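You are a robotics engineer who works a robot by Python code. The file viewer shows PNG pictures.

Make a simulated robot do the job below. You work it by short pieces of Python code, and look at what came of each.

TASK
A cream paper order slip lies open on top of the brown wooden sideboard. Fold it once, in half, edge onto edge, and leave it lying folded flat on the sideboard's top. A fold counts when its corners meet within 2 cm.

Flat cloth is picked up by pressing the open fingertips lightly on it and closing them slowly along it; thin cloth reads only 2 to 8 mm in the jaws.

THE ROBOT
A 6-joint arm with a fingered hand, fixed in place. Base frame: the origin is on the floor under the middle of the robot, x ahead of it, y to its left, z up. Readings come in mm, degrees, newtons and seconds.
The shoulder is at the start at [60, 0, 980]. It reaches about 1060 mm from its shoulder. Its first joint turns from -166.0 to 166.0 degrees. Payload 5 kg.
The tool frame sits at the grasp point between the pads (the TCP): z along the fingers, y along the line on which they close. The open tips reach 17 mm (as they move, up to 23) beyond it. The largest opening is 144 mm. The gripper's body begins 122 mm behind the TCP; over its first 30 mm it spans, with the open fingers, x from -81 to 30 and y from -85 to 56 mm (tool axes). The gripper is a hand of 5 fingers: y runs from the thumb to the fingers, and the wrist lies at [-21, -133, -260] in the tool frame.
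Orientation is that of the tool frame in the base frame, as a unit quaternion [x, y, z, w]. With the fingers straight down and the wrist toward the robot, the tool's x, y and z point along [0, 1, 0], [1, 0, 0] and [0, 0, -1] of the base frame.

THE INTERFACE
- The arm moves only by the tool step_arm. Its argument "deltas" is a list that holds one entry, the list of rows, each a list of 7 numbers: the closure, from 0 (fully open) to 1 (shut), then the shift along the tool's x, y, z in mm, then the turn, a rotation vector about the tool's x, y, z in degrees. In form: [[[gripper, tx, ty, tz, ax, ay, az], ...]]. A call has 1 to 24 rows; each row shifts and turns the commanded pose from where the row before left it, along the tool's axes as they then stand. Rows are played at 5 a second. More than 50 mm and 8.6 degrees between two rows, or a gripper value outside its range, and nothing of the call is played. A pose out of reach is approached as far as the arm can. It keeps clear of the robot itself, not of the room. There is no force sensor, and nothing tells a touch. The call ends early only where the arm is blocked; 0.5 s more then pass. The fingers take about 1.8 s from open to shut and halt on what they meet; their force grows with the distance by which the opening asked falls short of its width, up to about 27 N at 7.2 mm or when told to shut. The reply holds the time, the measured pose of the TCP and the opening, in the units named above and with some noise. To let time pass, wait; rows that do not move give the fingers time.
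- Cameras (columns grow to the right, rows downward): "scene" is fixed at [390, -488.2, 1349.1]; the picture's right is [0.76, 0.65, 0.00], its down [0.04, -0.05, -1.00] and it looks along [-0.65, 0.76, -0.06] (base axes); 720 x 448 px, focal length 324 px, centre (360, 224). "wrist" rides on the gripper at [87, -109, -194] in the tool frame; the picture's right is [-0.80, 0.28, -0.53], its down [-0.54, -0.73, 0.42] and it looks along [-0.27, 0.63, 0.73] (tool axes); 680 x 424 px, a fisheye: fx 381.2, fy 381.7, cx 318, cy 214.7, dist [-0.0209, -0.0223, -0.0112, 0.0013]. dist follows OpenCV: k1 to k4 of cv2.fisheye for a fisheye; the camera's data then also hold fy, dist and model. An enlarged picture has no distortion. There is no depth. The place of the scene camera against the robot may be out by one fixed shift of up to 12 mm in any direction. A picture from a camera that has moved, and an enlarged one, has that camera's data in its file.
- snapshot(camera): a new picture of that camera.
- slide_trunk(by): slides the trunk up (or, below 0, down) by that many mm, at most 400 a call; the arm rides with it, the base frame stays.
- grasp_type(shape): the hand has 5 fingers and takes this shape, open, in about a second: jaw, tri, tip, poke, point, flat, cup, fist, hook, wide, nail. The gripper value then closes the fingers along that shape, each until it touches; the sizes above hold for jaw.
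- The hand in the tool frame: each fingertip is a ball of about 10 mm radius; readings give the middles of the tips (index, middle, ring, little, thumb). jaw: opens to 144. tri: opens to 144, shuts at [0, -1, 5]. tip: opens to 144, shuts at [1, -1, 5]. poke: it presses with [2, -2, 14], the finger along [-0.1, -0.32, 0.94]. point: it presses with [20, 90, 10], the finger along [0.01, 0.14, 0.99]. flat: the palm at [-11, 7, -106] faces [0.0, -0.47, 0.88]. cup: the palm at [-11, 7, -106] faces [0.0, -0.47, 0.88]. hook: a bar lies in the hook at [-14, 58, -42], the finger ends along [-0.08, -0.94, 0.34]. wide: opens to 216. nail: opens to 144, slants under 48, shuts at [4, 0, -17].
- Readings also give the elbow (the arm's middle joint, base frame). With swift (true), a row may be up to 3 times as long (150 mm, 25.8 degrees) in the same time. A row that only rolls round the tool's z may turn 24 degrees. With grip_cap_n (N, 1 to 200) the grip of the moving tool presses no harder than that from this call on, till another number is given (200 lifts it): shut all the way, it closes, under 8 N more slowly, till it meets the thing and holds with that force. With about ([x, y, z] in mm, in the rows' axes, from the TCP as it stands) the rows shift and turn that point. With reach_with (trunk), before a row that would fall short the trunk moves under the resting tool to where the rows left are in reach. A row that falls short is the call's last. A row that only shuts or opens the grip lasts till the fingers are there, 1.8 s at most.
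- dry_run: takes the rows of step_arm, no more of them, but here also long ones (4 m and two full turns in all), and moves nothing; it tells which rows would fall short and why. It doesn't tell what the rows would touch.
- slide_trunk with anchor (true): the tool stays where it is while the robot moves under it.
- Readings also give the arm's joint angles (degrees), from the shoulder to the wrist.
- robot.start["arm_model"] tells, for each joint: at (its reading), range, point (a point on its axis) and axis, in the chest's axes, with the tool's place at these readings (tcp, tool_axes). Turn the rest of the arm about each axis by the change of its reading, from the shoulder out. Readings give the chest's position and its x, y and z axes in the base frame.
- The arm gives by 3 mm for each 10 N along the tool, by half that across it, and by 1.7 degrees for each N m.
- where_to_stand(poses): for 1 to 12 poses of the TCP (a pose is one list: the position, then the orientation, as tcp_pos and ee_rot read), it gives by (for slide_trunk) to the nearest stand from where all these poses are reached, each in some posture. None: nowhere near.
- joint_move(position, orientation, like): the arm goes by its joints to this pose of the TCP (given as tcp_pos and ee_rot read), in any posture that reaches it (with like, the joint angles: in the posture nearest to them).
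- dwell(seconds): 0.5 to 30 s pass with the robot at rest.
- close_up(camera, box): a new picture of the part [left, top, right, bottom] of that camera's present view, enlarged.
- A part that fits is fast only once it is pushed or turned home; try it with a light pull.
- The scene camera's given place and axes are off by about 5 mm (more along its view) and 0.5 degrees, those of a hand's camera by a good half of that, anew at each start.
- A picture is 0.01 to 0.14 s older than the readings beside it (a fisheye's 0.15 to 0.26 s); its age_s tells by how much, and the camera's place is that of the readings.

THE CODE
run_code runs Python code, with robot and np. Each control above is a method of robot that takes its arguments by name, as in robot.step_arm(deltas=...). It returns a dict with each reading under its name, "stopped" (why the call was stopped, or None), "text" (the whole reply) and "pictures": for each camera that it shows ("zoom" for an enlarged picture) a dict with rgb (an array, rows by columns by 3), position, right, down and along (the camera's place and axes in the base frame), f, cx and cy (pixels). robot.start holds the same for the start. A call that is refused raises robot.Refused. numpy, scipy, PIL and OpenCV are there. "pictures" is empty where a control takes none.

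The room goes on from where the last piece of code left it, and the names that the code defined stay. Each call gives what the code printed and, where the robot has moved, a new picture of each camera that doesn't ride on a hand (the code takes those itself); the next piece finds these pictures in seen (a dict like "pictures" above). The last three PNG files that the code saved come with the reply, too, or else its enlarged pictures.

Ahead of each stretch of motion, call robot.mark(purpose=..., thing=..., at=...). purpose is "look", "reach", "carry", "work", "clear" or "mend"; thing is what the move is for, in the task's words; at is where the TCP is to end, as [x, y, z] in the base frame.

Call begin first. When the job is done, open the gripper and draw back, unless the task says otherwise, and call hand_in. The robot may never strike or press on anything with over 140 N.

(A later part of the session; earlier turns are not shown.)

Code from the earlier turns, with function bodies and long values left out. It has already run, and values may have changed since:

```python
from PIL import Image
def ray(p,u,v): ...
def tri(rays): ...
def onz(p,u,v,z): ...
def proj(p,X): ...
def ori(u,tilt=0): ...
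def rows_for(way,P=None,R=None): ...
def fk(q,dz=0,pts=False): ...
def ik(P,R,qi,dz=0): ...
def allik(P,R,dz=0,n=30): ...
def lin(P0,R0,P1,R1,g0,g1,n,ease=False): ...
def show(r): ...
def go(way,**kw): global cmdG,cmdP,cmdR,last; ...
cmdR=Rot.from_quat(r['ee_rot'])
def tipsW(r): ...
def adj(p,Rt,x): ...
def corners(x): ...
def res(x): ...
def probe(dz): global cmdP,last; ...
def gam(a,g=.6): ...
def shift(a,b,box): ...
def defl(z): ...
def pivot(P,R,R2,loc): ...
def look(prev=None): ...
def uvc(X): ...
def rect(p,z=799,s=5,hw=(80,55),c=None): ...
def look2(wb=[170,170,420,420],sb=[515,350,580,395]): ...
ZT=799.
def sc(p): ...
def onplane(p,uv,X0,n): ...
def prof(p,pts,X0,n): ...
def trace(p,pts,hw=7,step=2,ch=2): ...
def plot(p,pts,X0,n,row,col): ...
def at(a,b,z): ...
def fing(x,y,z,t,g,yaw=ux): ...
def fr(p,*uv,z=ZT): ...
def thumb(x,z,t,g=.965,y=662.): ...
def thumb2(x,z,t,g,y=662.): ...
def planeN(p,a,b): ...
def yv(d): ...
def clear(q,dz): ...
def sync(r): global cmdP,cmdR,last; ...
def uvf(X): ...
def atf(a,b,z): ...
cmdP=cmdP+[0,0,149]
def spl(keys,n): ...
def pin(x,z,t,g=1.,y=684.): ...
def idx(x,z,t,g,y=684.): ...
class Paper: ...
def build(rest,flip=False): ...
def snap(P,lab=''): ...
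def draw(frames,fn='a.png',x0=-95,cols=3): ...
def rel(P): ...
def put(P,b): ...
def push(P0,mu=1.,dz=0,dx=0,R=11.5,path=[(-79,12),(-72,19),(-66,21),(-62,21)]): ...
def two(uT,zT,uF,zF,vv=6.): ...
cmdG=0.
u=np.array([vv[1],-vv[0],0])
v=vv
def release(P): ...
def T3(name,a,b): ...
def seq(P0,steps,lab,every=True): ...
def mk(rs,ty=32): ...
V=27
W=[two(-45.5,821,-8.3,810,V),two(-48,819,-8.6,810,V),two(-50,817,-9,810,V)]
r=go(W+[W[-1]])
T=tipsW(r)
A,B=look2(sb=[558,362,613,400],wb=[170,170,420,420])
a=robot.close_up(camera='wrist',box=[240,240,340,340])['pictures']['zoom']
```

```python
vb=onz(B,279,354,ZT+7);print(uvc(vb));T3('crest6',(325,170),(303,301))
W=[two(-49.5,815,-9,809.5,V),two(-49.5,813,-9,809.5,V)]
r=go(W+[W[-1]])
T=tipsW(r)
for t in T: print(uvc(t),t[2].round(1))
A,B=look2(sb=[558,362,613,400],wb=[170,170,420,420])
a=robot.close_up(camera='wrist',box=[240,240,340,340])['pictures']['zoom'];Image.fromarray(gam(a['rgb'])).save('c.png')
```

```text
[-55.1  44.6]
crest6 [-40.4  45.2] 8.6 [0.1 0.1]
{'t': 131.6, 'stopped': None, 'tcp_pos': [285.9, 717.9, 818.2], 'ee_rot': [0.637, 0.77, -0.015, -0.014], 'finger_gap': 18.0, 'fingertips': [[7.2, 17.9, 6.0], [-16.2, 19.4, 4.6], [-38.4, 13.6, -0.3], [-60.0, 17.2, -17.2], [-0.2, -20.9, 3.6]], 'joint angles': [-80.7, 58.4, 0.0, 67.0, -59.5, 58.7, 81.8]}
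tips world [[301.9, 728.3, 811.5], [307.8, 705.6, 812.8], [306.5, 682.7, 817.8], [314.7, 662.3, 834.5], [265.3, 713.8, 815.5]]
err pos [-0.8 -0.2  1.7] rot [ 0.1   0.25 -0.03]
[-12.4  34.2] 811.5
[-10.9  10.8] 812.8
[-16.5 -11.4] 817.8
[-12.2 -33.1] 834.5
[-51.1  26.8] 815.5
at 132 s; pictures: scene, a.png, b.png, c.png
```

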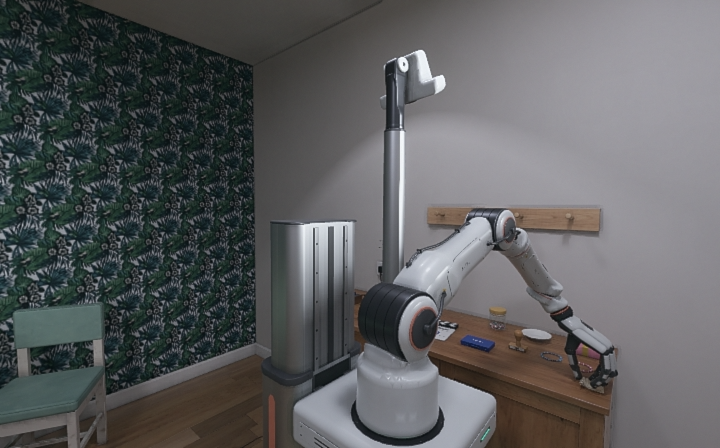

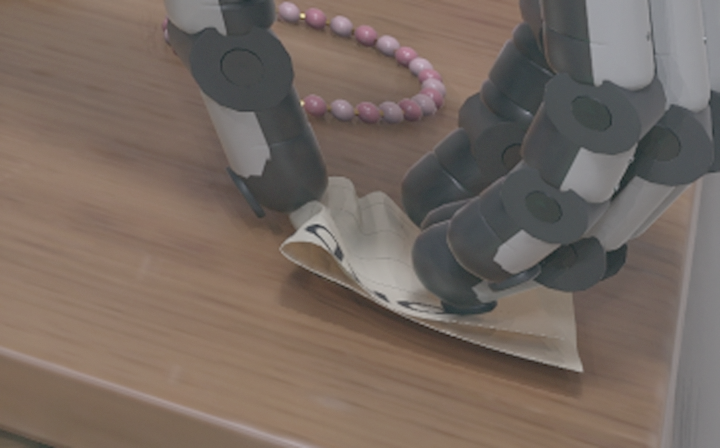

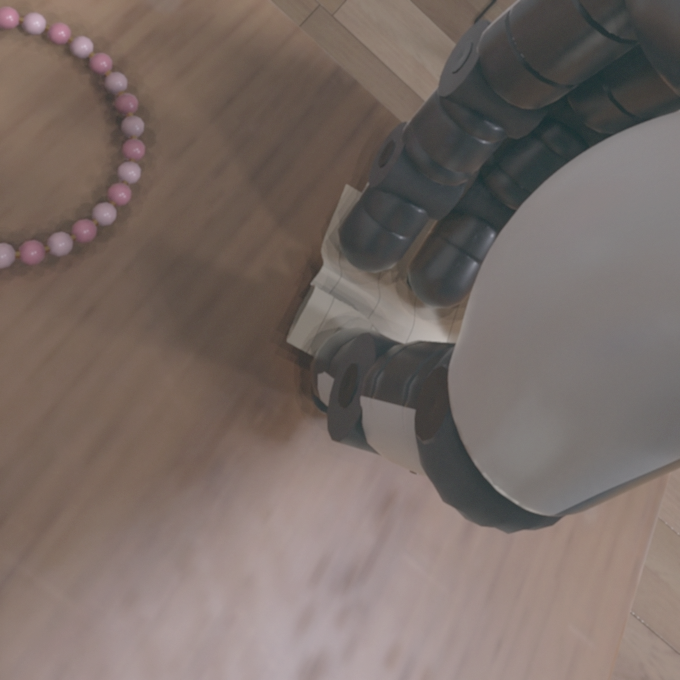

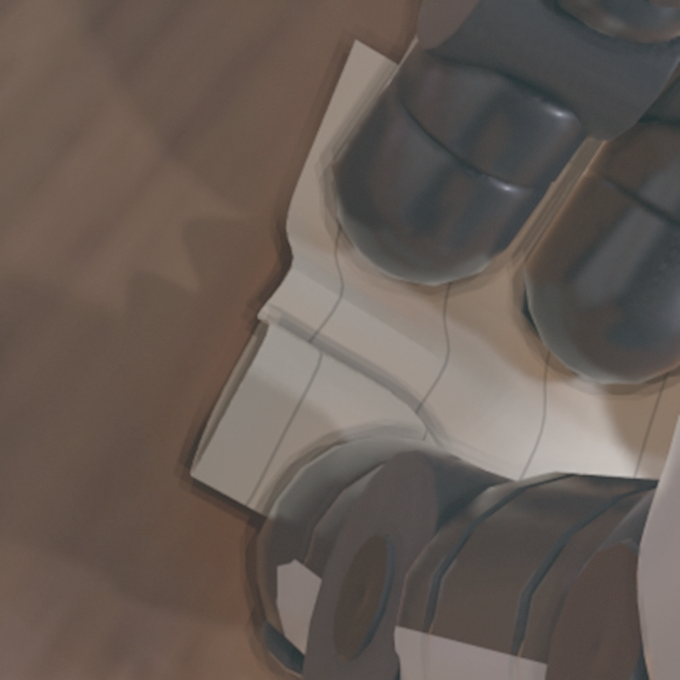

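```python
W=[two(-50,812.5,-7,809.5,V),two(-50.5,812.5,-4.5,809.5,V),two(-51,812.5,-2,809.5,V)]
r=go(W+[W[-1]])
T=tipsW(r)
for t in T: print(uvc(t),t[2].round(1))
A,B=look2(sb=[558,362,613,400],wb=[170,170,420,420])
a=robot.close_up(camera='wrist',box=[240,240,340,340])['pictures']['zoom'];Image.fromarray(gam(a['rgb'])).save('c.png')
```

```text
{'t': 132.9, 'stopped': None, 'tcp_pos': [288.3, 717.8, 818.0], 'ee_rot': [0.636, 0.771, -0.005, -0.008], 'finger_gap': 31.2, 'fingertips': [[9.1, 26.0, 5.5], [-15.3, 24.9, 5.1], [-38.8, 24.8, 0.0], [-61.2, 27.6, -16.9], [0.0, -25.3, 4.0]], 'joint angles': [-80.9, 58.4, 0.0, 67.5, -61.3, 58.6, 83.5]}
tips world [[312.0, 731.7, 812.1], [315.6, 707.5, 812.4], [320.0, 684.4, 817.3], [327.3, 662.9, 834.0], [263.4, 713.0, 814.5]]
err pos [-1.  -0.8  1.8] rot [ 0.36 -0.08  0.13]
[-1.9 35.6] 812.1
[-2.9 11.2] 812.4
[ -2.8 -12.3] 817.3
[  0.3 -34.8] 834.0
[-53.1  26.4] 814.5
at 133 s; pictures: scene, a.png, b.png, c.png
```

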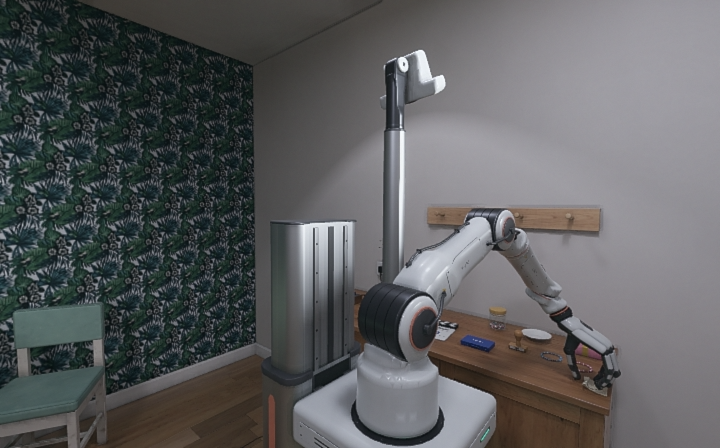

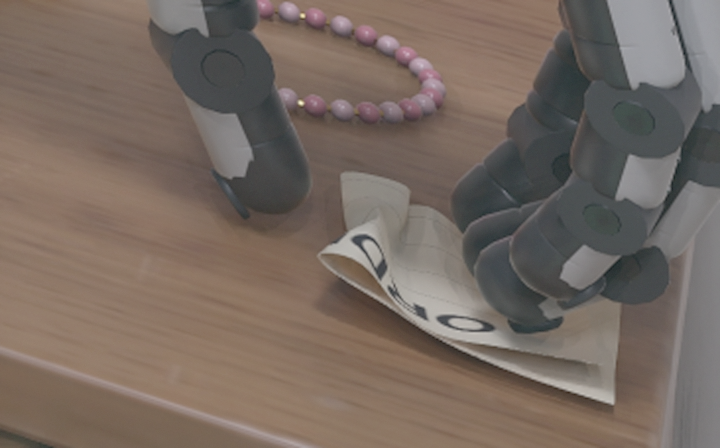

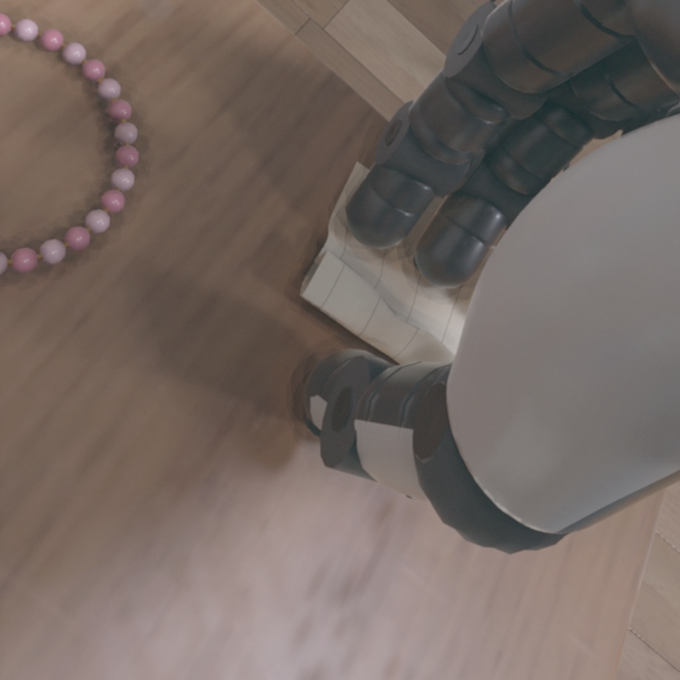

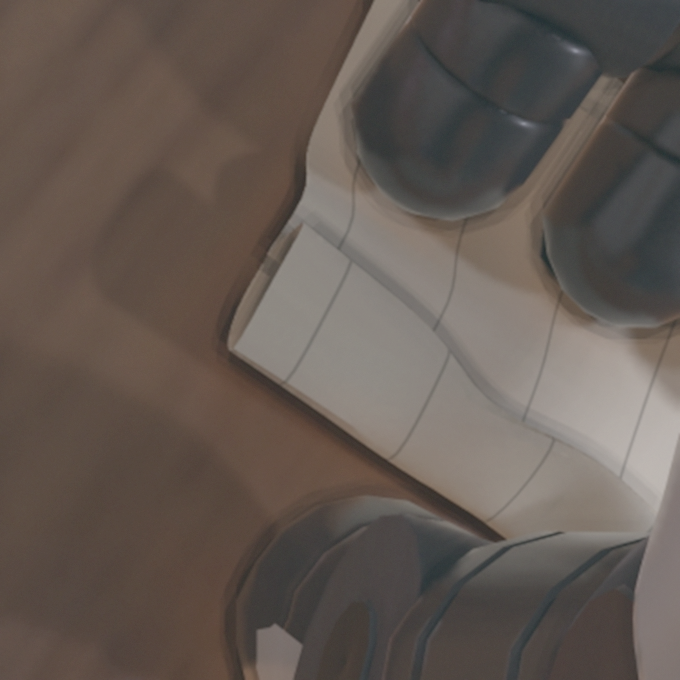

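```python
vb=T3('vertex back',(342,174),(301,293));c6=T3('crest6',(409,186),(326,250))
print('short back',uvc(onz(B,359,161,ZT+3)),'long front',uvc(onz(sc(A),614,403,ZT+2)),onz(sc(A),614,403,ZT+2))
P1=cmdP-32*u
robot.mark(purpose='carry',thing='order slip',at=[float(x) for x in P1])
r=go(lin(cmdP,cmdR,P1,cmdR,cmdG,cmdG,6,ease=True)+[(P1,cmdR,cmdG)])
T=tipsW(r)
for t in T: print(uvc(t),t[2].round(1))
A,B=look2(sb=[548,360,603,398],wb=[170,170,420,420])
```

```text
vertex back [-36.2  45.8] 8.4 [0.5 0.5]
crest6 [-21.9  44.5] 9.5 [0.3 0.3]
short back [13.6 43.8] long front [ 10.9 -35.2] [337.80748656 664.51587744 801.        ]
{'t': 134.5, 'stopped': None, 'tcp_pos': [256.9, 713.2, 818.8], 'ee_rot': [0.637, 0.771, -0.004, -0.008], 'finger_gap': 29.5, 'fingertips': [[9.6, 24.3, 5.9], [-15.7, 24.4, 5.1], [-38.8, 24.8, 0.0], [-61.2, 27.6, -16.9], [0.0, -25.3, 4.0]], 'joint angles': [-83.6, 56.8, 0.0, 70.5, -62.2, 59.1, 86.9]}
tips world [[278.8, 727.2, 812.6], [283.7, 702.4, 813.2], [288.6, 679.8, 818.1], [295.8, 658.2, 834.8], [232.0, 708.4, 815.2]]
err pos [-1.   0.6  2.6] rot [ 0.45 -0.15  0.04]
[-35.2  37.5] 812.6
[-35.1  12.2] 813.2
[-34.6 -11. ] 818.1
[-31.5 -33.5] 834.8
[-84.8  27.8] 815.2
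at 135 s; pictures: scene, a.png, b.png
```

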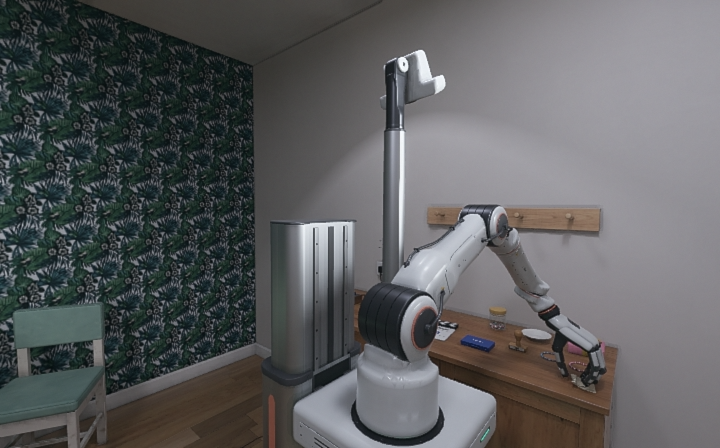

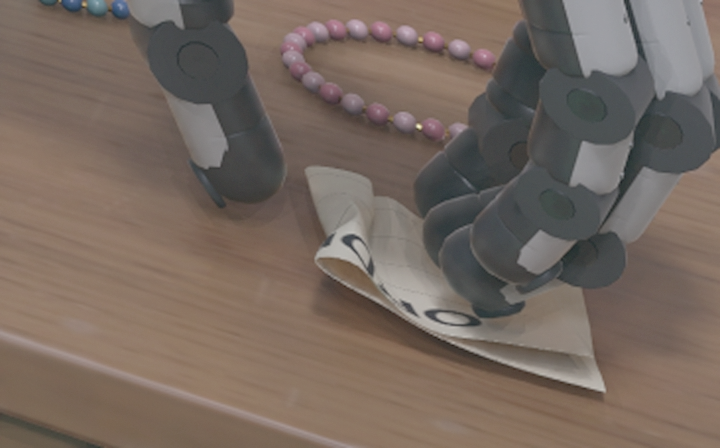

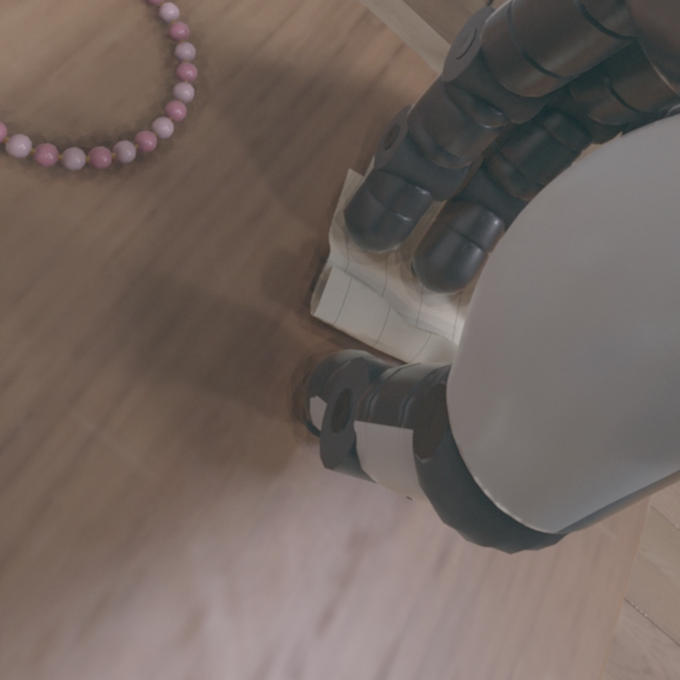

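```python
W=[two(-83,817,-34,815,V),two(-82,829,-34,827,V),two(-77,843,-32,841,V-2),two(-70,851,-28,849,V-5)]
robot.mark(purpose='reach',thing='fold of the order slip',at=[float(x) for x in W[-1][0]])
r=go(W+[W[-1]]*2)
T=tipsW(r)
for t in T: print(uvc(t),t[2].round(1))
SB=[553,364,599,396]
A,B=look2(sb=SB,wb=[200,190,420,410])
```

```text
{'t': 136.3, 'stopped': None, 'tcp_pos': [266.7, 706.8, 854.6], 'ee_rot': [0.636, 0.772, 0.0, 0.002], 'finger_gap': 22.7, 'fingertips': [[9.4, 21.6, 5.4], [-14.8, 20.6, 4.9], [-39.2, 21.1, -0.4], [-61.0, 23.9, -16.4], [0.1, -21.9, 4.1]], 'joint angles': [-83.1, 52.8, 0.0, 72.5, -63.0, 61.0, 84.5]}
tips world [[286.1, 720.1, 849.2], [289.8, 696.2, 849.8], [294.9, 672.4, 855.2], [301.8, 651.5, 871.2], [245.2, 702.7, 850.4]]
err pos [-1.4 -2.6 -0.6] rot [-0.15 -0.18  0.2 ]
[-29.4  29.2] 849.2
[-30.3   5. ] 849.8
[-29.8 -19.4] 855.2
[-26.9 -41.2] 871.2
[-72.9  19.7] 850.4
at 136 s; pictures: scene, a.png, b.png
```

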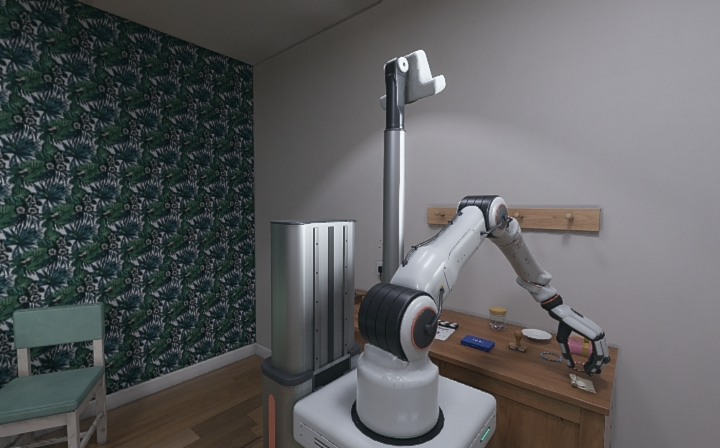

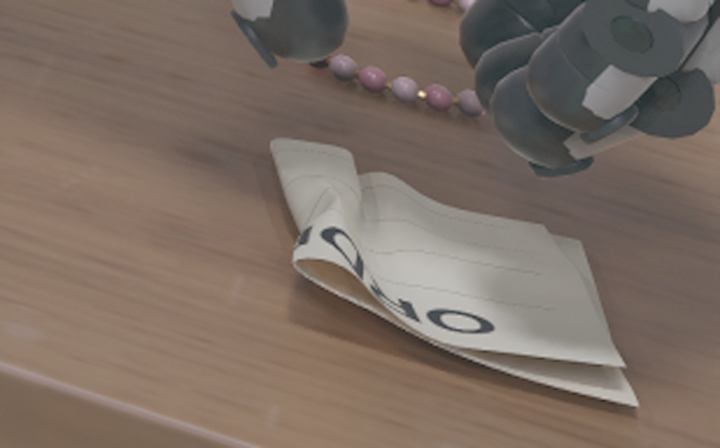

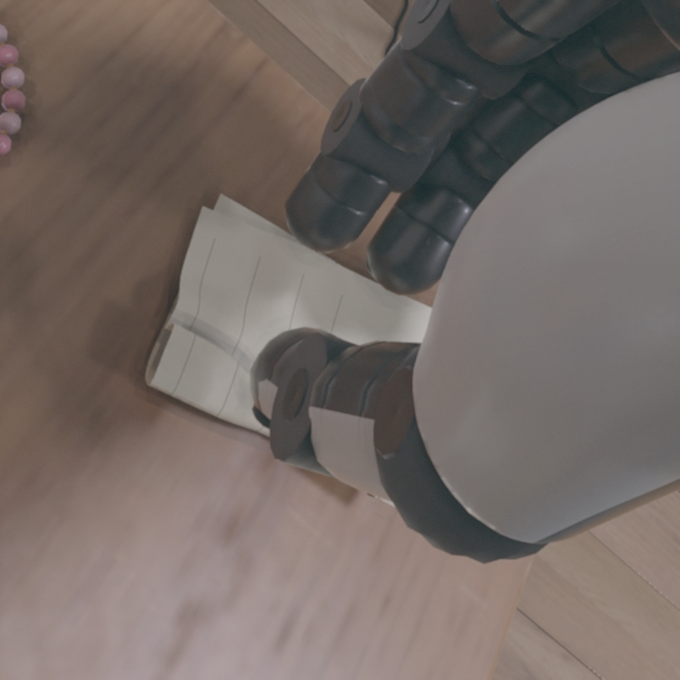

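```python
sbk=T3('short back',(545,225),(203,206))
lb=T3('long back',(581,241),(220,193))
vb=T3('vertex back',(271,143),(146,380))
c6=T3('crest6',(351,150),(174,324))
print('gap back',np.linalg.norm(sbk-lb))
lf=onz(sc(A),638,406,ZT+2);print('long front',uvc(lf),lf,np.linalg.norm(lf-lb))
vf=T3('vertex front',(293,262),(392,504))
n_=np.cross(lf-vf,[0,0,1]);n_/=np.linalg.norm(n_)
prof(sc(A),[(625,367),(560,361),(500,352),(450,346),(415,330),(385,308),(355,275),(325,260),(293,262),(310,281),(360,306),(415,336),(480,364),(560,388),(638,406)],lf,n_)
print('back');prof(sc(A),[(545,225),(490,216),(440,203),(385,173),(360,175),(351,150),(310,141),(271,143)],lb,v)
a=robot.close_up(camera='scene',box=[567,371,597,393])['pictures']['zoom'];Image.fromarray(gam(a['rgb'])).save('c.png')
a=robot.close_up(camera='wrist',box=[235,245,345,355])['pictures']['zoom'];Image.fromarray(gam(a['rgb'])).save('d.png')
```

```text
short back [-22.4  45.7] 1.5 [0.6 0.6]
long back [-16.   42.8] 1.0 [0.7 0.7]
vertex back [-74.4  41.7] 8.5 [0.7 0.7]
crest6 [-59.5  41.8] 10.7 [0.4 0.4]
gap back 7.0476766185210575
long front [-14.8 -31.6] [311.87567153 663.17463188 801.        ] 74.48207616403914
vertex front [-74.6 -28.4] 14.8 [0.9 0.9]
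   (625, 367) [-17.3 -31.5] 9.6 s 0
   (560, 361) [-28.3 -30.9] 7.4 s 11.2
   (500, 352) [-38.6 -30.4] 6.1 s 21.6
   (450, 346) [-47.2 -29.9] 4.7 s 30.4
   (415, 330) [-53.4 -29.6] 6.3 s 36.8
   (385, 308) [-58.8 -29.3] 9.4 s 43.0
   (355, 275) [-64.3 -29. ] 15.0 s 50.9
   (325, 260) [-69.7 -28.7] 16.7 s 56.5
   (293, 262) [-75.4 -28.4] 14.5 s 62.6
   (310, 281) [-72.2 -28.5] 11.3 s 67.2
   (360, 306) [-63.2 -29. ] 8.5 s 76.6
   (415, 336) [-53.4 -29.6] 5.0 s 87.1
   (480, 364) [-41.9 -30.2] 2.5 s 98.8
   (560, 388) [-28.1 -30.9] 1.6 s 112.7
   (638, 406) [-14.8 -31.6] 2.0 s 126.0
back
   (545, 225) [-23.2  42.8] 2.5 s 0
   (490, 216) [-33.4  42.8] 1.8 s 10.1
   (440, 203) [-42.7  42.8] 2.3 s 19.5
   (385, 173) [-53.2  42.8] 6.4 s 30.7
   (360, 175) [-57.8  42.8] 4.7 s 35.7
   (351, 150) [-59.7  42.8] 10.1 s 41.4
   (310, 141) [-67.5  42.8] 10.1 s 49.2
   (271, 143) [-74.9  42.8] 7.7 s 57.0
at 136 s; pictures: c.png, d.png
```

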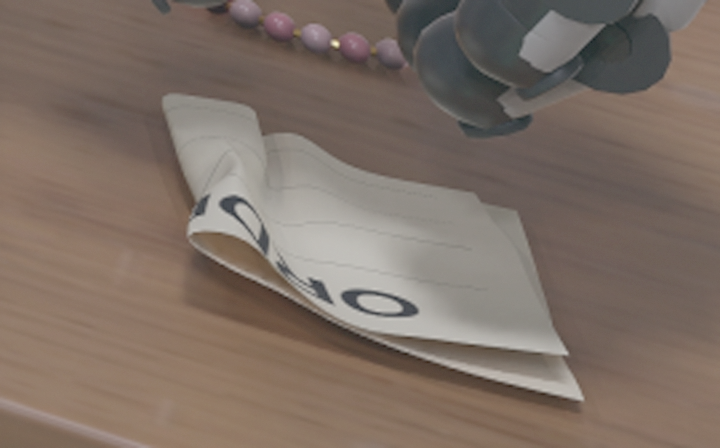

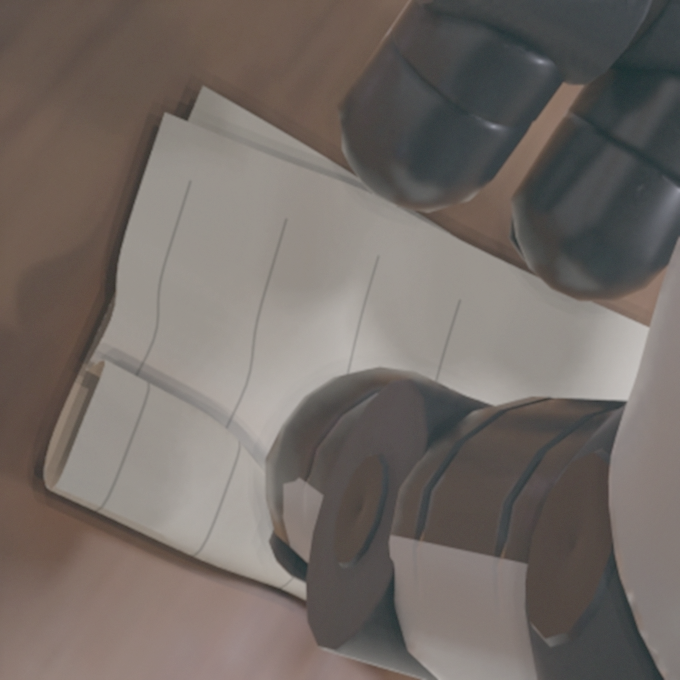

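```python
prof(sc(A),[(327,188)],at(0,5,0),v)
V=-1
W=[two(-68,849,-30,844,14),two(-67,844,-31,836,4),two(-67,836,-31.5,826,V),two(-67,828,-31.5,817,V),two(-67,822.5,-31.5,811,V)]
robot.mark(purpose='work',thing='fold of the order slip',at=[float(x) for x in W[-1][0]])
r=go(W+[W[-1]])
T=tipsW(r)
for t in T: print(uvc(t),t[2].round(1))
A,B=look2(sb=SB,wb=[200,190,420,410])
```

```text
(327, 188) [-67.1   5. ] 17.2 s 0
{'t': 137.8, 'stopped': None, 'tcp_pos': [273.1, 685.7, 821.9], 'ee_rot': [0.631, 0.765, -0.098, -0.081], 'finger_gap': 17.4, 'fingertips': [[8.7, 17.6, 5.2], [-15.6, 18.1, 4.7], [-39.4, 18.9, 0.8], [-61.0, 22.0, -17.4], [-0.2, -19.2, 3.2]], 'joint angles': [-76.6, 54.3, 0.0, 70.8, -42.6, 56.5, 67.9]}
tips world [[286.9, 697.2, 812.4], [292.1, 673.5, 812.8], [298.4, 650.5, 816.3], [309.9, 630.7, 833.2], [254.1, 681.8, 823.6]]
err pos [-0.3 -1.3  0.1] rot [ 0.06 -0.26  0.13]
[-33.    6.5] 812.4
[-32.3 -17.8] 812.8
[-30.5 -41.6] 816.3
[-22.9 -63.2] 833.2
[-68.1  -2.5] 823.6
at 138 s; pictures: scene, a.png, b.png
```

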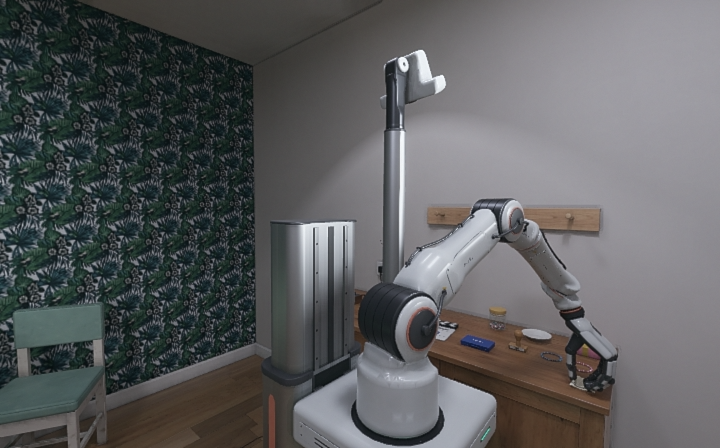

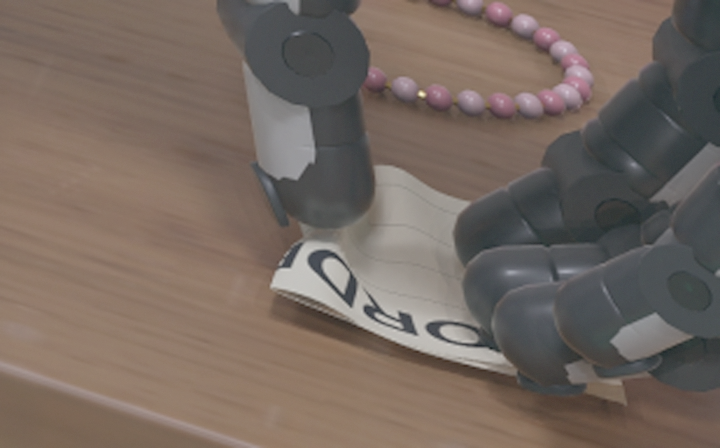

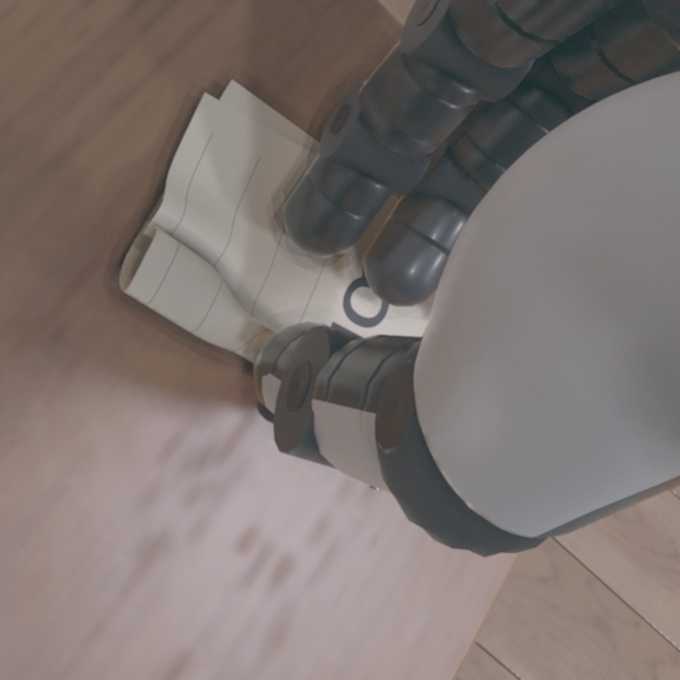

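```python
print('mid vertex',uvc(onz(B,250,360,ZT+8)),'back',uvc(onz(B,121,288,ZT+9)));prof(sc(A),[(271,287)],at(0,-29,0),v)
W=[two(-68.5,819.5,-31.8,811,V),two(-70,816.5,-32.1,811,V),two(-71,813.5,-32.4,811,V),two(-71,811,-32.6,811,V),two(-71,809,-32.8,811,V)]
r=go(W+[W[-1]])
T=tipsW(r)
for t in T: print(uvc(t),t[2].round(1))
A,B=look2(sb=SB,wb=[200,190,420,410])
```

```text
mid vertex [-70.6   6.4] back [-71.   40.7]
   (271, 287) [-79.2 -29. ] 8.2 s 0
{'t': 139.4, 'stopped': None, 'tcp_pos': [267.3, 685.2, 819.6], 'ee_rot': [0.636, 0.77, 0.041, 0.029], 'finger_gap': 18.3, 'fingertips': [[8.4, 19.0, 6.6], [-14.3, 18.7, 5.3], [-39.4, 18.9, 0.8], [-61.0, 22.0, -17.4], [-1.1, -20.0, 4.4]], 'joint angles': [-84.9, 53.4, 0.0, 79.7, -73.7, 58.4, 99.1]}
tips world [[284.9, 697.2, 815.0], [288.8, 674.8, 816.1], [293.3, 650.1, 820.4], [298.7, 629.0, 838.7], [248.4, 680.5, 813.2]]
err pos [-1.7 -1.   4.4] rot [0.37 0.33 0.08]
[-34.9   6.8] 815.0
[-35.3 -15.9] 816.1
[-35.5 -41. ] 820.4
[-34.2 -62.7] 838.7
[-73.9  -2.7] 813.2
at 139 s; pictures: scene, a.png, b.png
```

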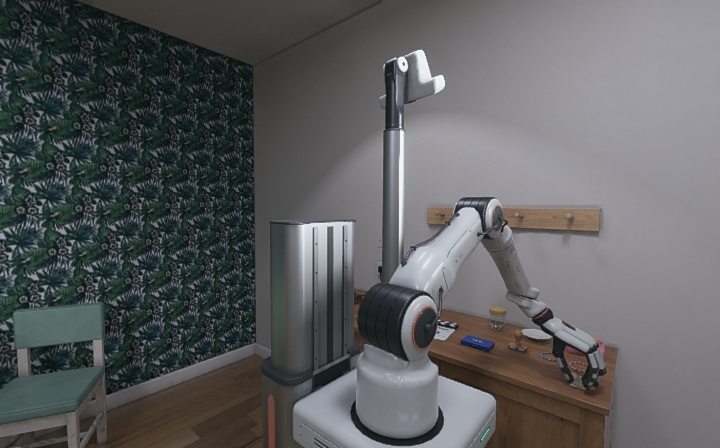

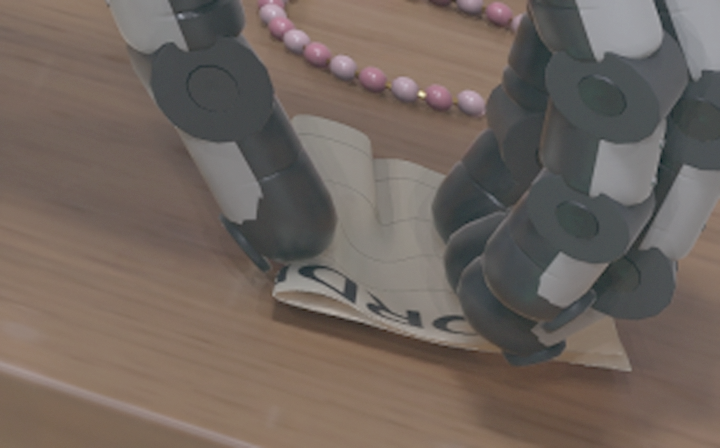

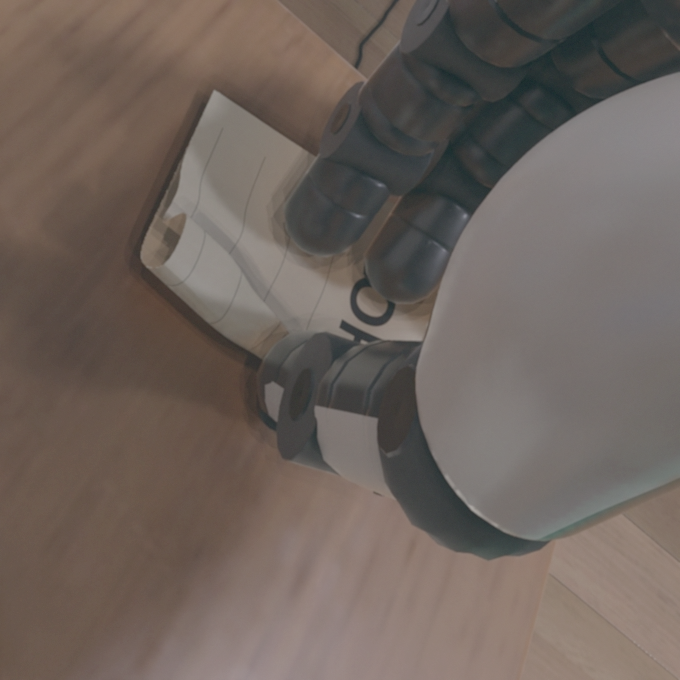

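```python
W=[two(-71,816,-33,817,V),two(-71.5,826,-33,826,V),two(-73,841,-31,840,V),two(-76,856,-26,854,V)]
robot.mark(purpose='clear',thing='order slip',at=[float(x) for x in W[-1][0]])
r=go(W+[W[-1]]*2)
A,B=look2(sb=SB,wb=[200,190,420,410])
a=robot.close_up(camera='scene',box=[567,371,597,393])['pictures']['zoom'];Image.fromarray(gam(a['rgb'])).save('c.png')
```

```text
{'t': 140.9, 'stopped': None, 'tcp_pos': [269.1, 685.0, 858.7], 'ee_rot': [0.636, 0.771, 0.001, -0.001], 'finger_gap': 27.9, 'fingertips': [[9.1, 24.6, 5.9], [-16.4, 24.4, 5.2], [-38.5, 26.2, -0.2], [-61.5, 28.2, -17.3], [0.3, -26.1, 5.1]], 'joint angles': [-82.6, 48.9, 0.0, 78.9, -63.7, 58.4, 87.5]}
tips world [[291.5, 698.6, 852.8], [296.2, 673.6, 853.5], [302.1, 652.2, 858.8], [308.5, 629.9, 875.8], [243.4, 680.3, 853.6]]
err pos [-1.3 -1.4 -1.5] rot [0.16 0.02 0.13]
at 141 s; pictures: scene, a.png, b.png, c.png
```

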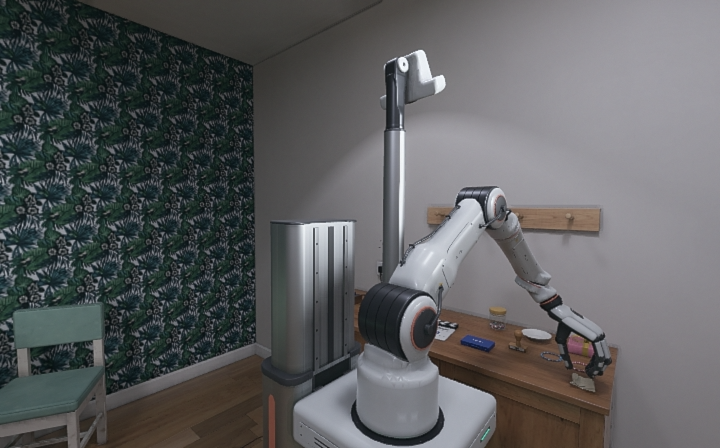

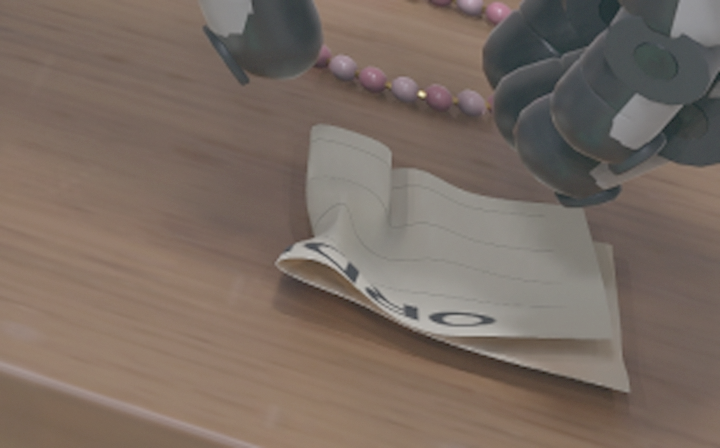

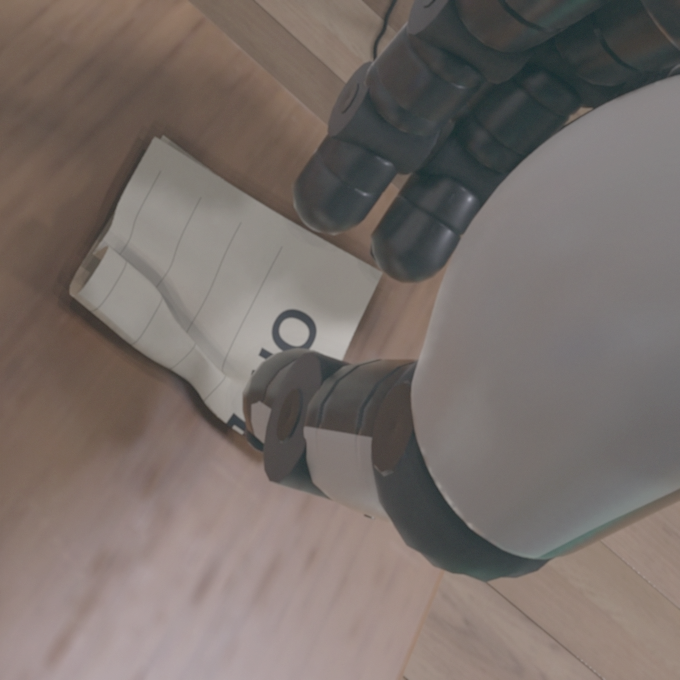

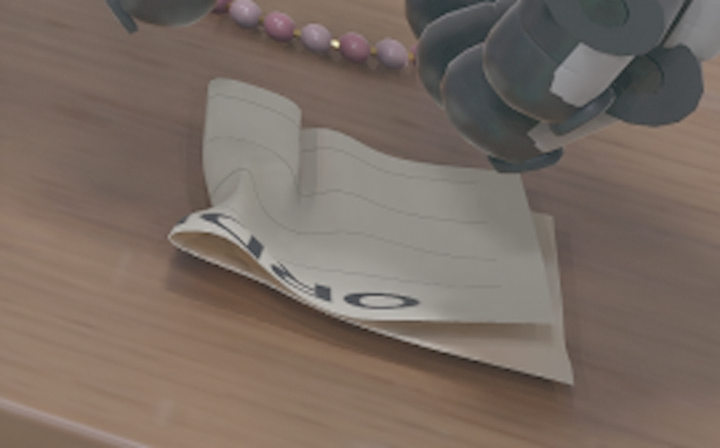

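```python
sbk=T3('short back',(583,207),(154,137))
lb=T3('long back',(612,245),(164,135))
vb=T3('vertex back',(314,127),(73,294))
c6=T3('crest6',(391,150),(108,247))
sf=T3('short front',(611,338),(383,273))
lf=onz(sc(A),630,391,ZT+1.5);print('long front',uvc(lf),lf,np.linalg.norm(lf-lb))
print('gaps',np.linalg.norm(sbk-lb),np.linalg.norm(sf-lf))
T3('peak',(342,205),(193,370))
n_=np.cross(lf-at(-78,-23,0),[0,0,1]);n_/=np.linalg.norm(n_)
prof(sc(A),[(611,338),(540,338),(470,337),(425,333),(385,310),(355,286),(325,264),(300,258),(276,264),(300,280),(360,304),(425,336),(500,358),(560,374),(630,391)],lf,n_)
print('back');prof(sc(A),[(583,207),(520,202),(470,192),(420,170),(393,169),(391,150),(350,132),(314,127),(307,170)],lb,v)
a=robot.close_up(camera='wrist',box=[215,225,345,355])['pictures']['zoom'];Image.fromarray(gam(a['rgb'])).save('d.png')
```

```text
short back [-16.2  44.6] 7.7 [0.1 0.1]
long back [-10.9  41.5] 2.0 [0.3 0.3]
vertex back [-67.3  44.6] 12.6 [0.6 0.6]
crest6 [-52.5  42.4] 12.2 [0.3 0.3]
short front [-19.5 -30.9] 15.0 [0.3 0.3]
long front [-15.4 -24.8] [310.03297908 669.81894533 800.5       ] 66.45203058417118
gaps 8.388197572593974 15.345569107817361
peak [-66.5   8.9] 11.3 [2.8 2.8]
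   (611, 338) [-19.  -24.7] 11.9 s 0
   (540, 338) [-31.1 -24.3] 8.3 s 12.6
   (470, 337) [-43.2 -24. ] 4.8 s 25.2
   (425, 333) [-51.1 -23.8] 3.4 s 33.2
   (385, 310) [-58.3 -23.6] 6.3 s 41.0
   (355, 286) [-63.7 -23.4] 10.0 s 47.6
   (325, 264) [-69.2 -23.2] 13.3 s 54.0
   (300, 258) [-73.8 -23.1] 13.3 s 58.5
   (276, 264) [-78. -23.] 10.7 s 63.5
   (300, 280) [-73.6 -23.1] 8.4 s 68.5
   (360, 304) [-62.7 -23.4] 6.3 s 79.6
   (425, 336) [-51.  -23.8] 2.7 s 91.8
   (500, 358) [-37.8 -24.1] 1.8 s 105.1
   (560, 374) [-27.4 -24.4] 1.5 s 115.5
   (630, 391) [-15.4 -24.8] 1.5 s 127.5
back
   (583, 207) [-16.7  41.5] 9.0 s 0
   (520, 202) [-28.1  41.5] 7.1 s 11.6
   (470, 192) [-37.4  41.5] 6.9 s 20.9
   (420, 170) [-46.8  41.5] 9.5 s 30.6
   (393, 169) [-51.8  41.5] 8.4 s 35.8
   (391, 150) [-52.3  41.5] 12.6 s 40.1
   (350, 132) [-60.2  41.5] 14.8 s 48.2
   (314, 127) [-67.   41.5] 14.2 s 55.1
   (307, 170) [-68.   41.5] 3.8 s 65.5
at 141 s; pictures: d.png
```

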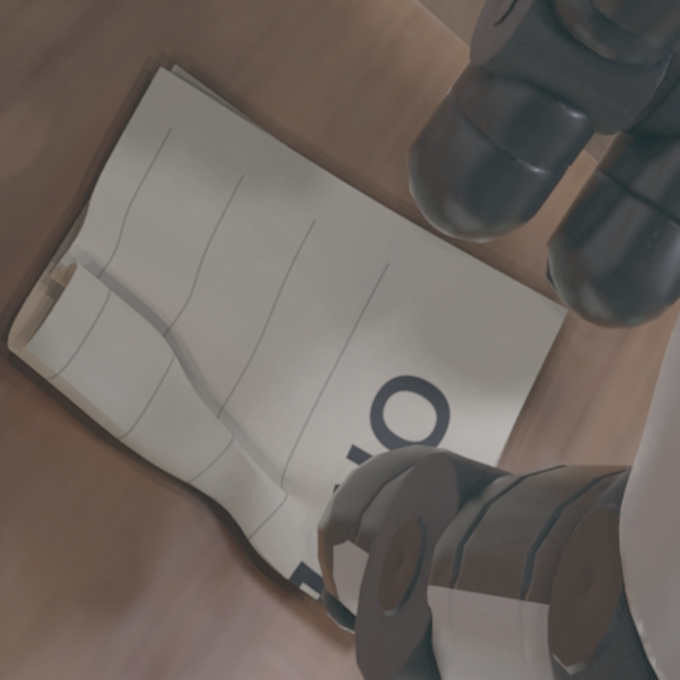

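```python
A=robot.close_up(camera='scene',box=[568,372,584,386])['pictures']['zoom']
B=robot.close_up(camera='wrist',box=[215,255,295,335])['pictures']['zoom']
def st(im):
    g=im.astype(float).mean(2);lo,hi=np.percentile(g,[20,99.7]);return (np.clip((im-lo)/(hi-lo),0,1)*255).astype('uint8')
Image.fromarray(st(A['rgb'])).save('a.png');Image.fromarray(st(B['rgb'])).save('b.png');print(A['rgb'].shape,B['rgb'].shape)
```

```text
(448, 720, 3) (680, 680, 3)
at 141 s; pictures: a.png, b.png
```

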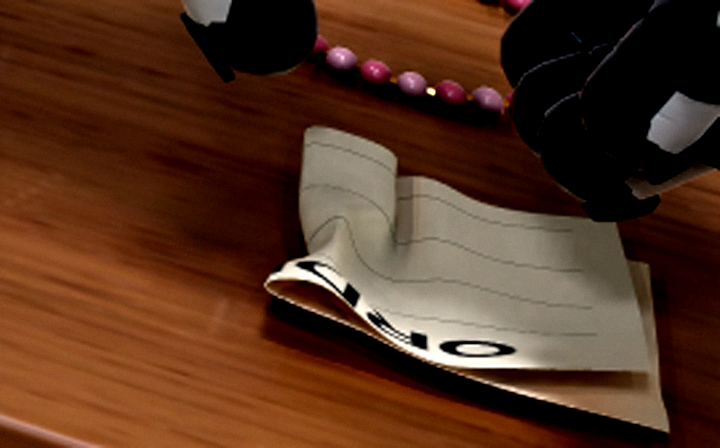

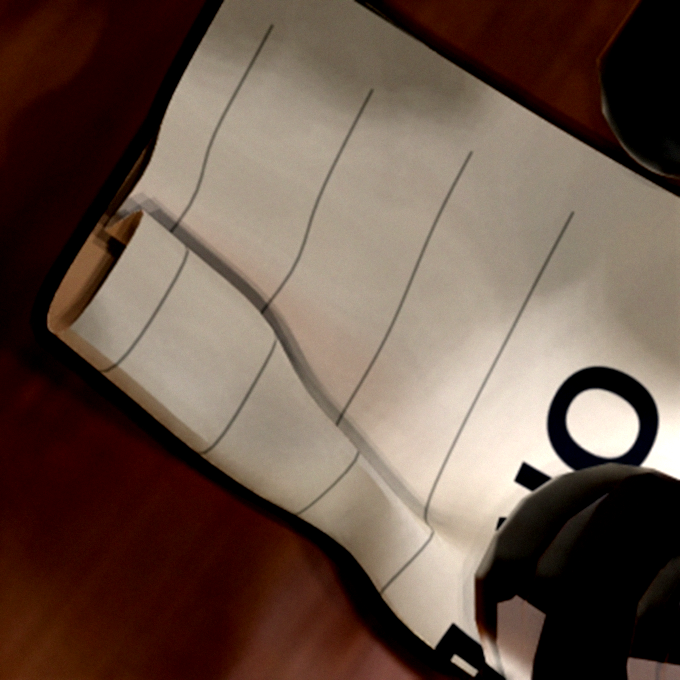

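```python
E=[T3('end1',(572,231),(272,25)),T3('end2',(583,270),(372,89)),T3('end3',(590,308),(471,152)),T3('end4',(597,335),(573,212))]
T3('l1 crest',(396,178),(188,251));T3('l1 fold',(305,146),(108,371))
T3('l2 crest',(385,210),(276,340));T3('l2 fold',(302,190),(205,453))
T3('l3 crest',(341,218),(358,454));T3('l3 fold',(306,246),(297,514));T3('l3 valley',(392,281),(338,424))
for z in(3,6,9):print(z,'l4 fold',uvc(onz(B,381,592,ZT+z)),'crest',uvc(onz(B,432,533,ZT+z+5)),'back n9',uvc(onz(B,48,322,ZT+z)))
```

```text
end1 [-23.6  38.5] 6.5 [0.1 0.1]
end2 [-23.3  24.9] 5.4 [0. 0.]
end3 [-23.4  11.2] 4.7 [0.2 0.2]
end4 [-23.9  -2.4] 6.1 [0.1 0.1]
l1 crest [-52.8  36.1] 10.4 [0.3 0.3]
l1 fold [-68.1  38. ] 12.0 [0.6 0.6]
l2 crest [-55.7  23.5] 9.2 [0.4 0.4]
l2 fold [-69.4  25. ] 8.8 [0.6 0.6]
l3 crest [-63.5  11.2] 11.4 [0. 0.]
l3 fold [-68.9  12.3] 3.8 [0.1 0.1]
l3 valley [-55.9  11.3] 0.7 [1.2 1.2]
3 l4 fold [-71.7   0.5] crest [-65.6  -0.6] back n9 [-63.8  44.1]
6 l4 fold [-72.8   1.4] crest [-66.8   0.4] back n9 [-64.9  44.6]
9 l4 fold [-73.9   2.4] crest [-68.    1.5] back n9 [-66.1  45. ]
at 141 s; pictures: none, as the robot has not moved
```

```python
V=11
W=[two(-68,848,-26,844,3),two(-59,838,-26,833,8),two(-54,828,-26,822,V),two(-53,822,-26,815,V),two(-53,818,-26,810,V),
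   two(-57,816.5,-26.2,810,V),two(-61,815,-26.4,809.5,V),two(-65,813.8,-26.6,809.5,V)]
robot.mark(purpose='work',thing='fold of the order slip',at=[float(x) for x in W[-1][0]])
r=go(W+[W[-1]])
T=tipsW(r)
for t in T: print(uvc(t),t[2].round(1))
A,B=look2(sb=SB,wb=[200,190,420,410])
```

```text
{'t': 143.2, 'stopped': None, 'tcp_pos': [273.7, 697.0, 817.9], 'ee_rot': [0.636, 0.771, -0.022, -0.019], 'finger_gap': 21.5, 'fingertips': [[7.5, 18.8, 5.3], [-15.7, 19.2, 5.0], [-40.0, 17.7, -0.6], [-61.2, 19.8, -16.8], [0.2, -21.8, 3.4]], 'joint angles': [-81.1, 55.1, 0.0, 72.9, -59.2, 56.5, 84.4]}
tips world [[290.4, 707.9, 811.5], [295.2, 685.2, 811.8], [298.7, 661.1, 817.4], [305.7, 640.8, 833.4], [252.1, 693.0, 815.8]]
err pos [ 0.1 -2.3  1. ] rot [ 0.09 -0.08  0.13]
[-27.5  16.3] 811.5
[-27.1  -6.9] 811.8
[-28.2 -31.2] 817.4
[-25.1 -52.4] 833.4
[-67.9   8.9] 815.8
at 143 s; pictures: scene, a.png, b.png
```

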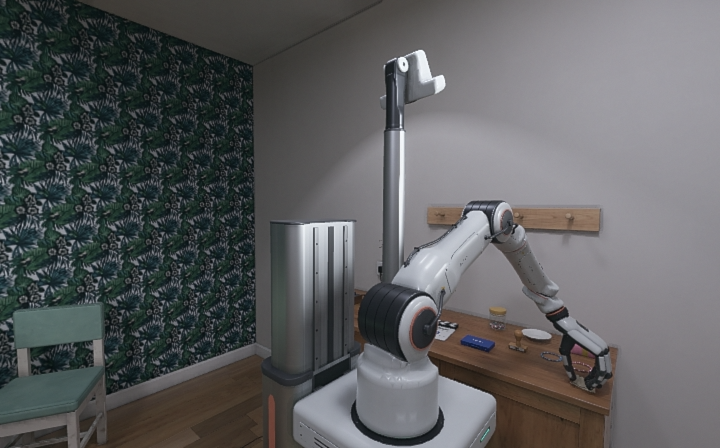

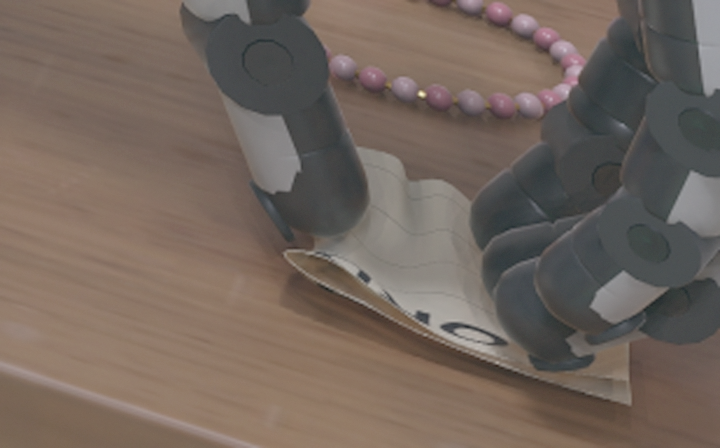

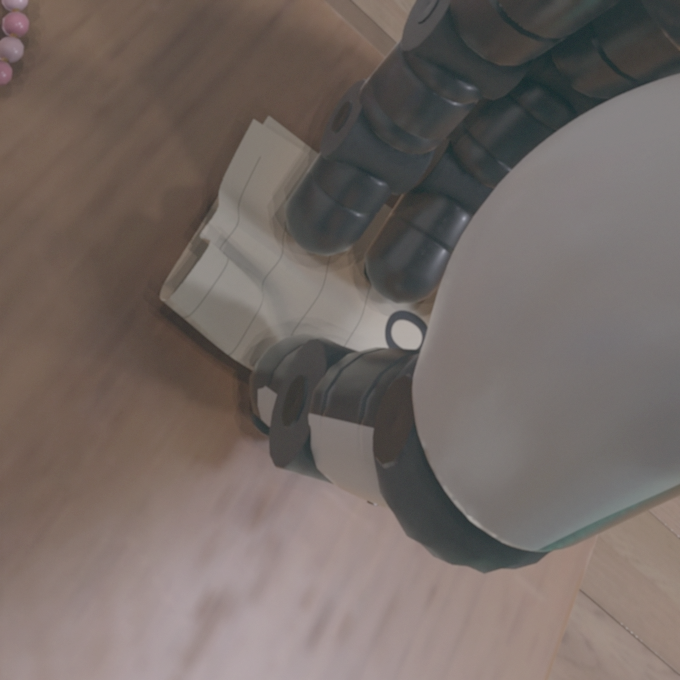

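```python
for z in (4,7):print('mid vertex',uvc(onz(B,250,371,ZT+z)),'back',uvc(onz(B,160,299,ZT+z+5)))
print('long back',uvc(onz(B,268,116,ZT+2)),'short back',uvc(onz(B,254,119,ZT+4)))
W=[two(-66.5,812.3,-26.7,809.3,V),two(-67.5,811,-26.8,809,V),two(-68,809.8,-26.8,809,V)]
r=go(W+[W[-1]])
T=tipsW(r)
for t in T: print(uvc(t),t[2].round(1))
A,B=look2(sb=SB,wb=[200,190,420,410])
```

```text
mid vertex [-69.7  18.6] back [-67.4  45.4]
mid vertex [-70.8  19.7] back [-68.6  46.1]
long back [-9.9 39.7] short back [-14.1  43.1]
{'t': 144.3, 'stopped': None, 'tcp_pos': [269.9, 699.2, 816.1], 'ee_rot': [0.636, 0.772, 0.013, 0.006], 'finger_gap': 21.4, 'fingertips': [[7.8, 19.8, 5.5], [-15.7, 19.2, 5.0], [-39.2, 16.0, 0.1], [-61.0, 18.8, -16.9], [-1.7, -17.6, 2.6]], 'joint angles': [-83.2, 55.0, 0.0, 75.2, -66.9, 57.3, 92.1]}
tips world [[288.0, 710.7, 811.2], [291.9, 687.5, 811.5], [293.1, 663.8, 816.2], [299.6, 642.7, 833.1], [253.0, 694.2, 813.0]]
err pos [-1.6  0.3  1.5] rot [0.39 0.16 0.21]
[-29.4  19.5] 811.2
[-29.9  -4. ] 811.5
[-33.2 -27.5] 816.2
[-30.7 -49.4] 833.1
[-66.8   9.9] 813.0
at 144 s; pictures: scene, a.png, b.png
```

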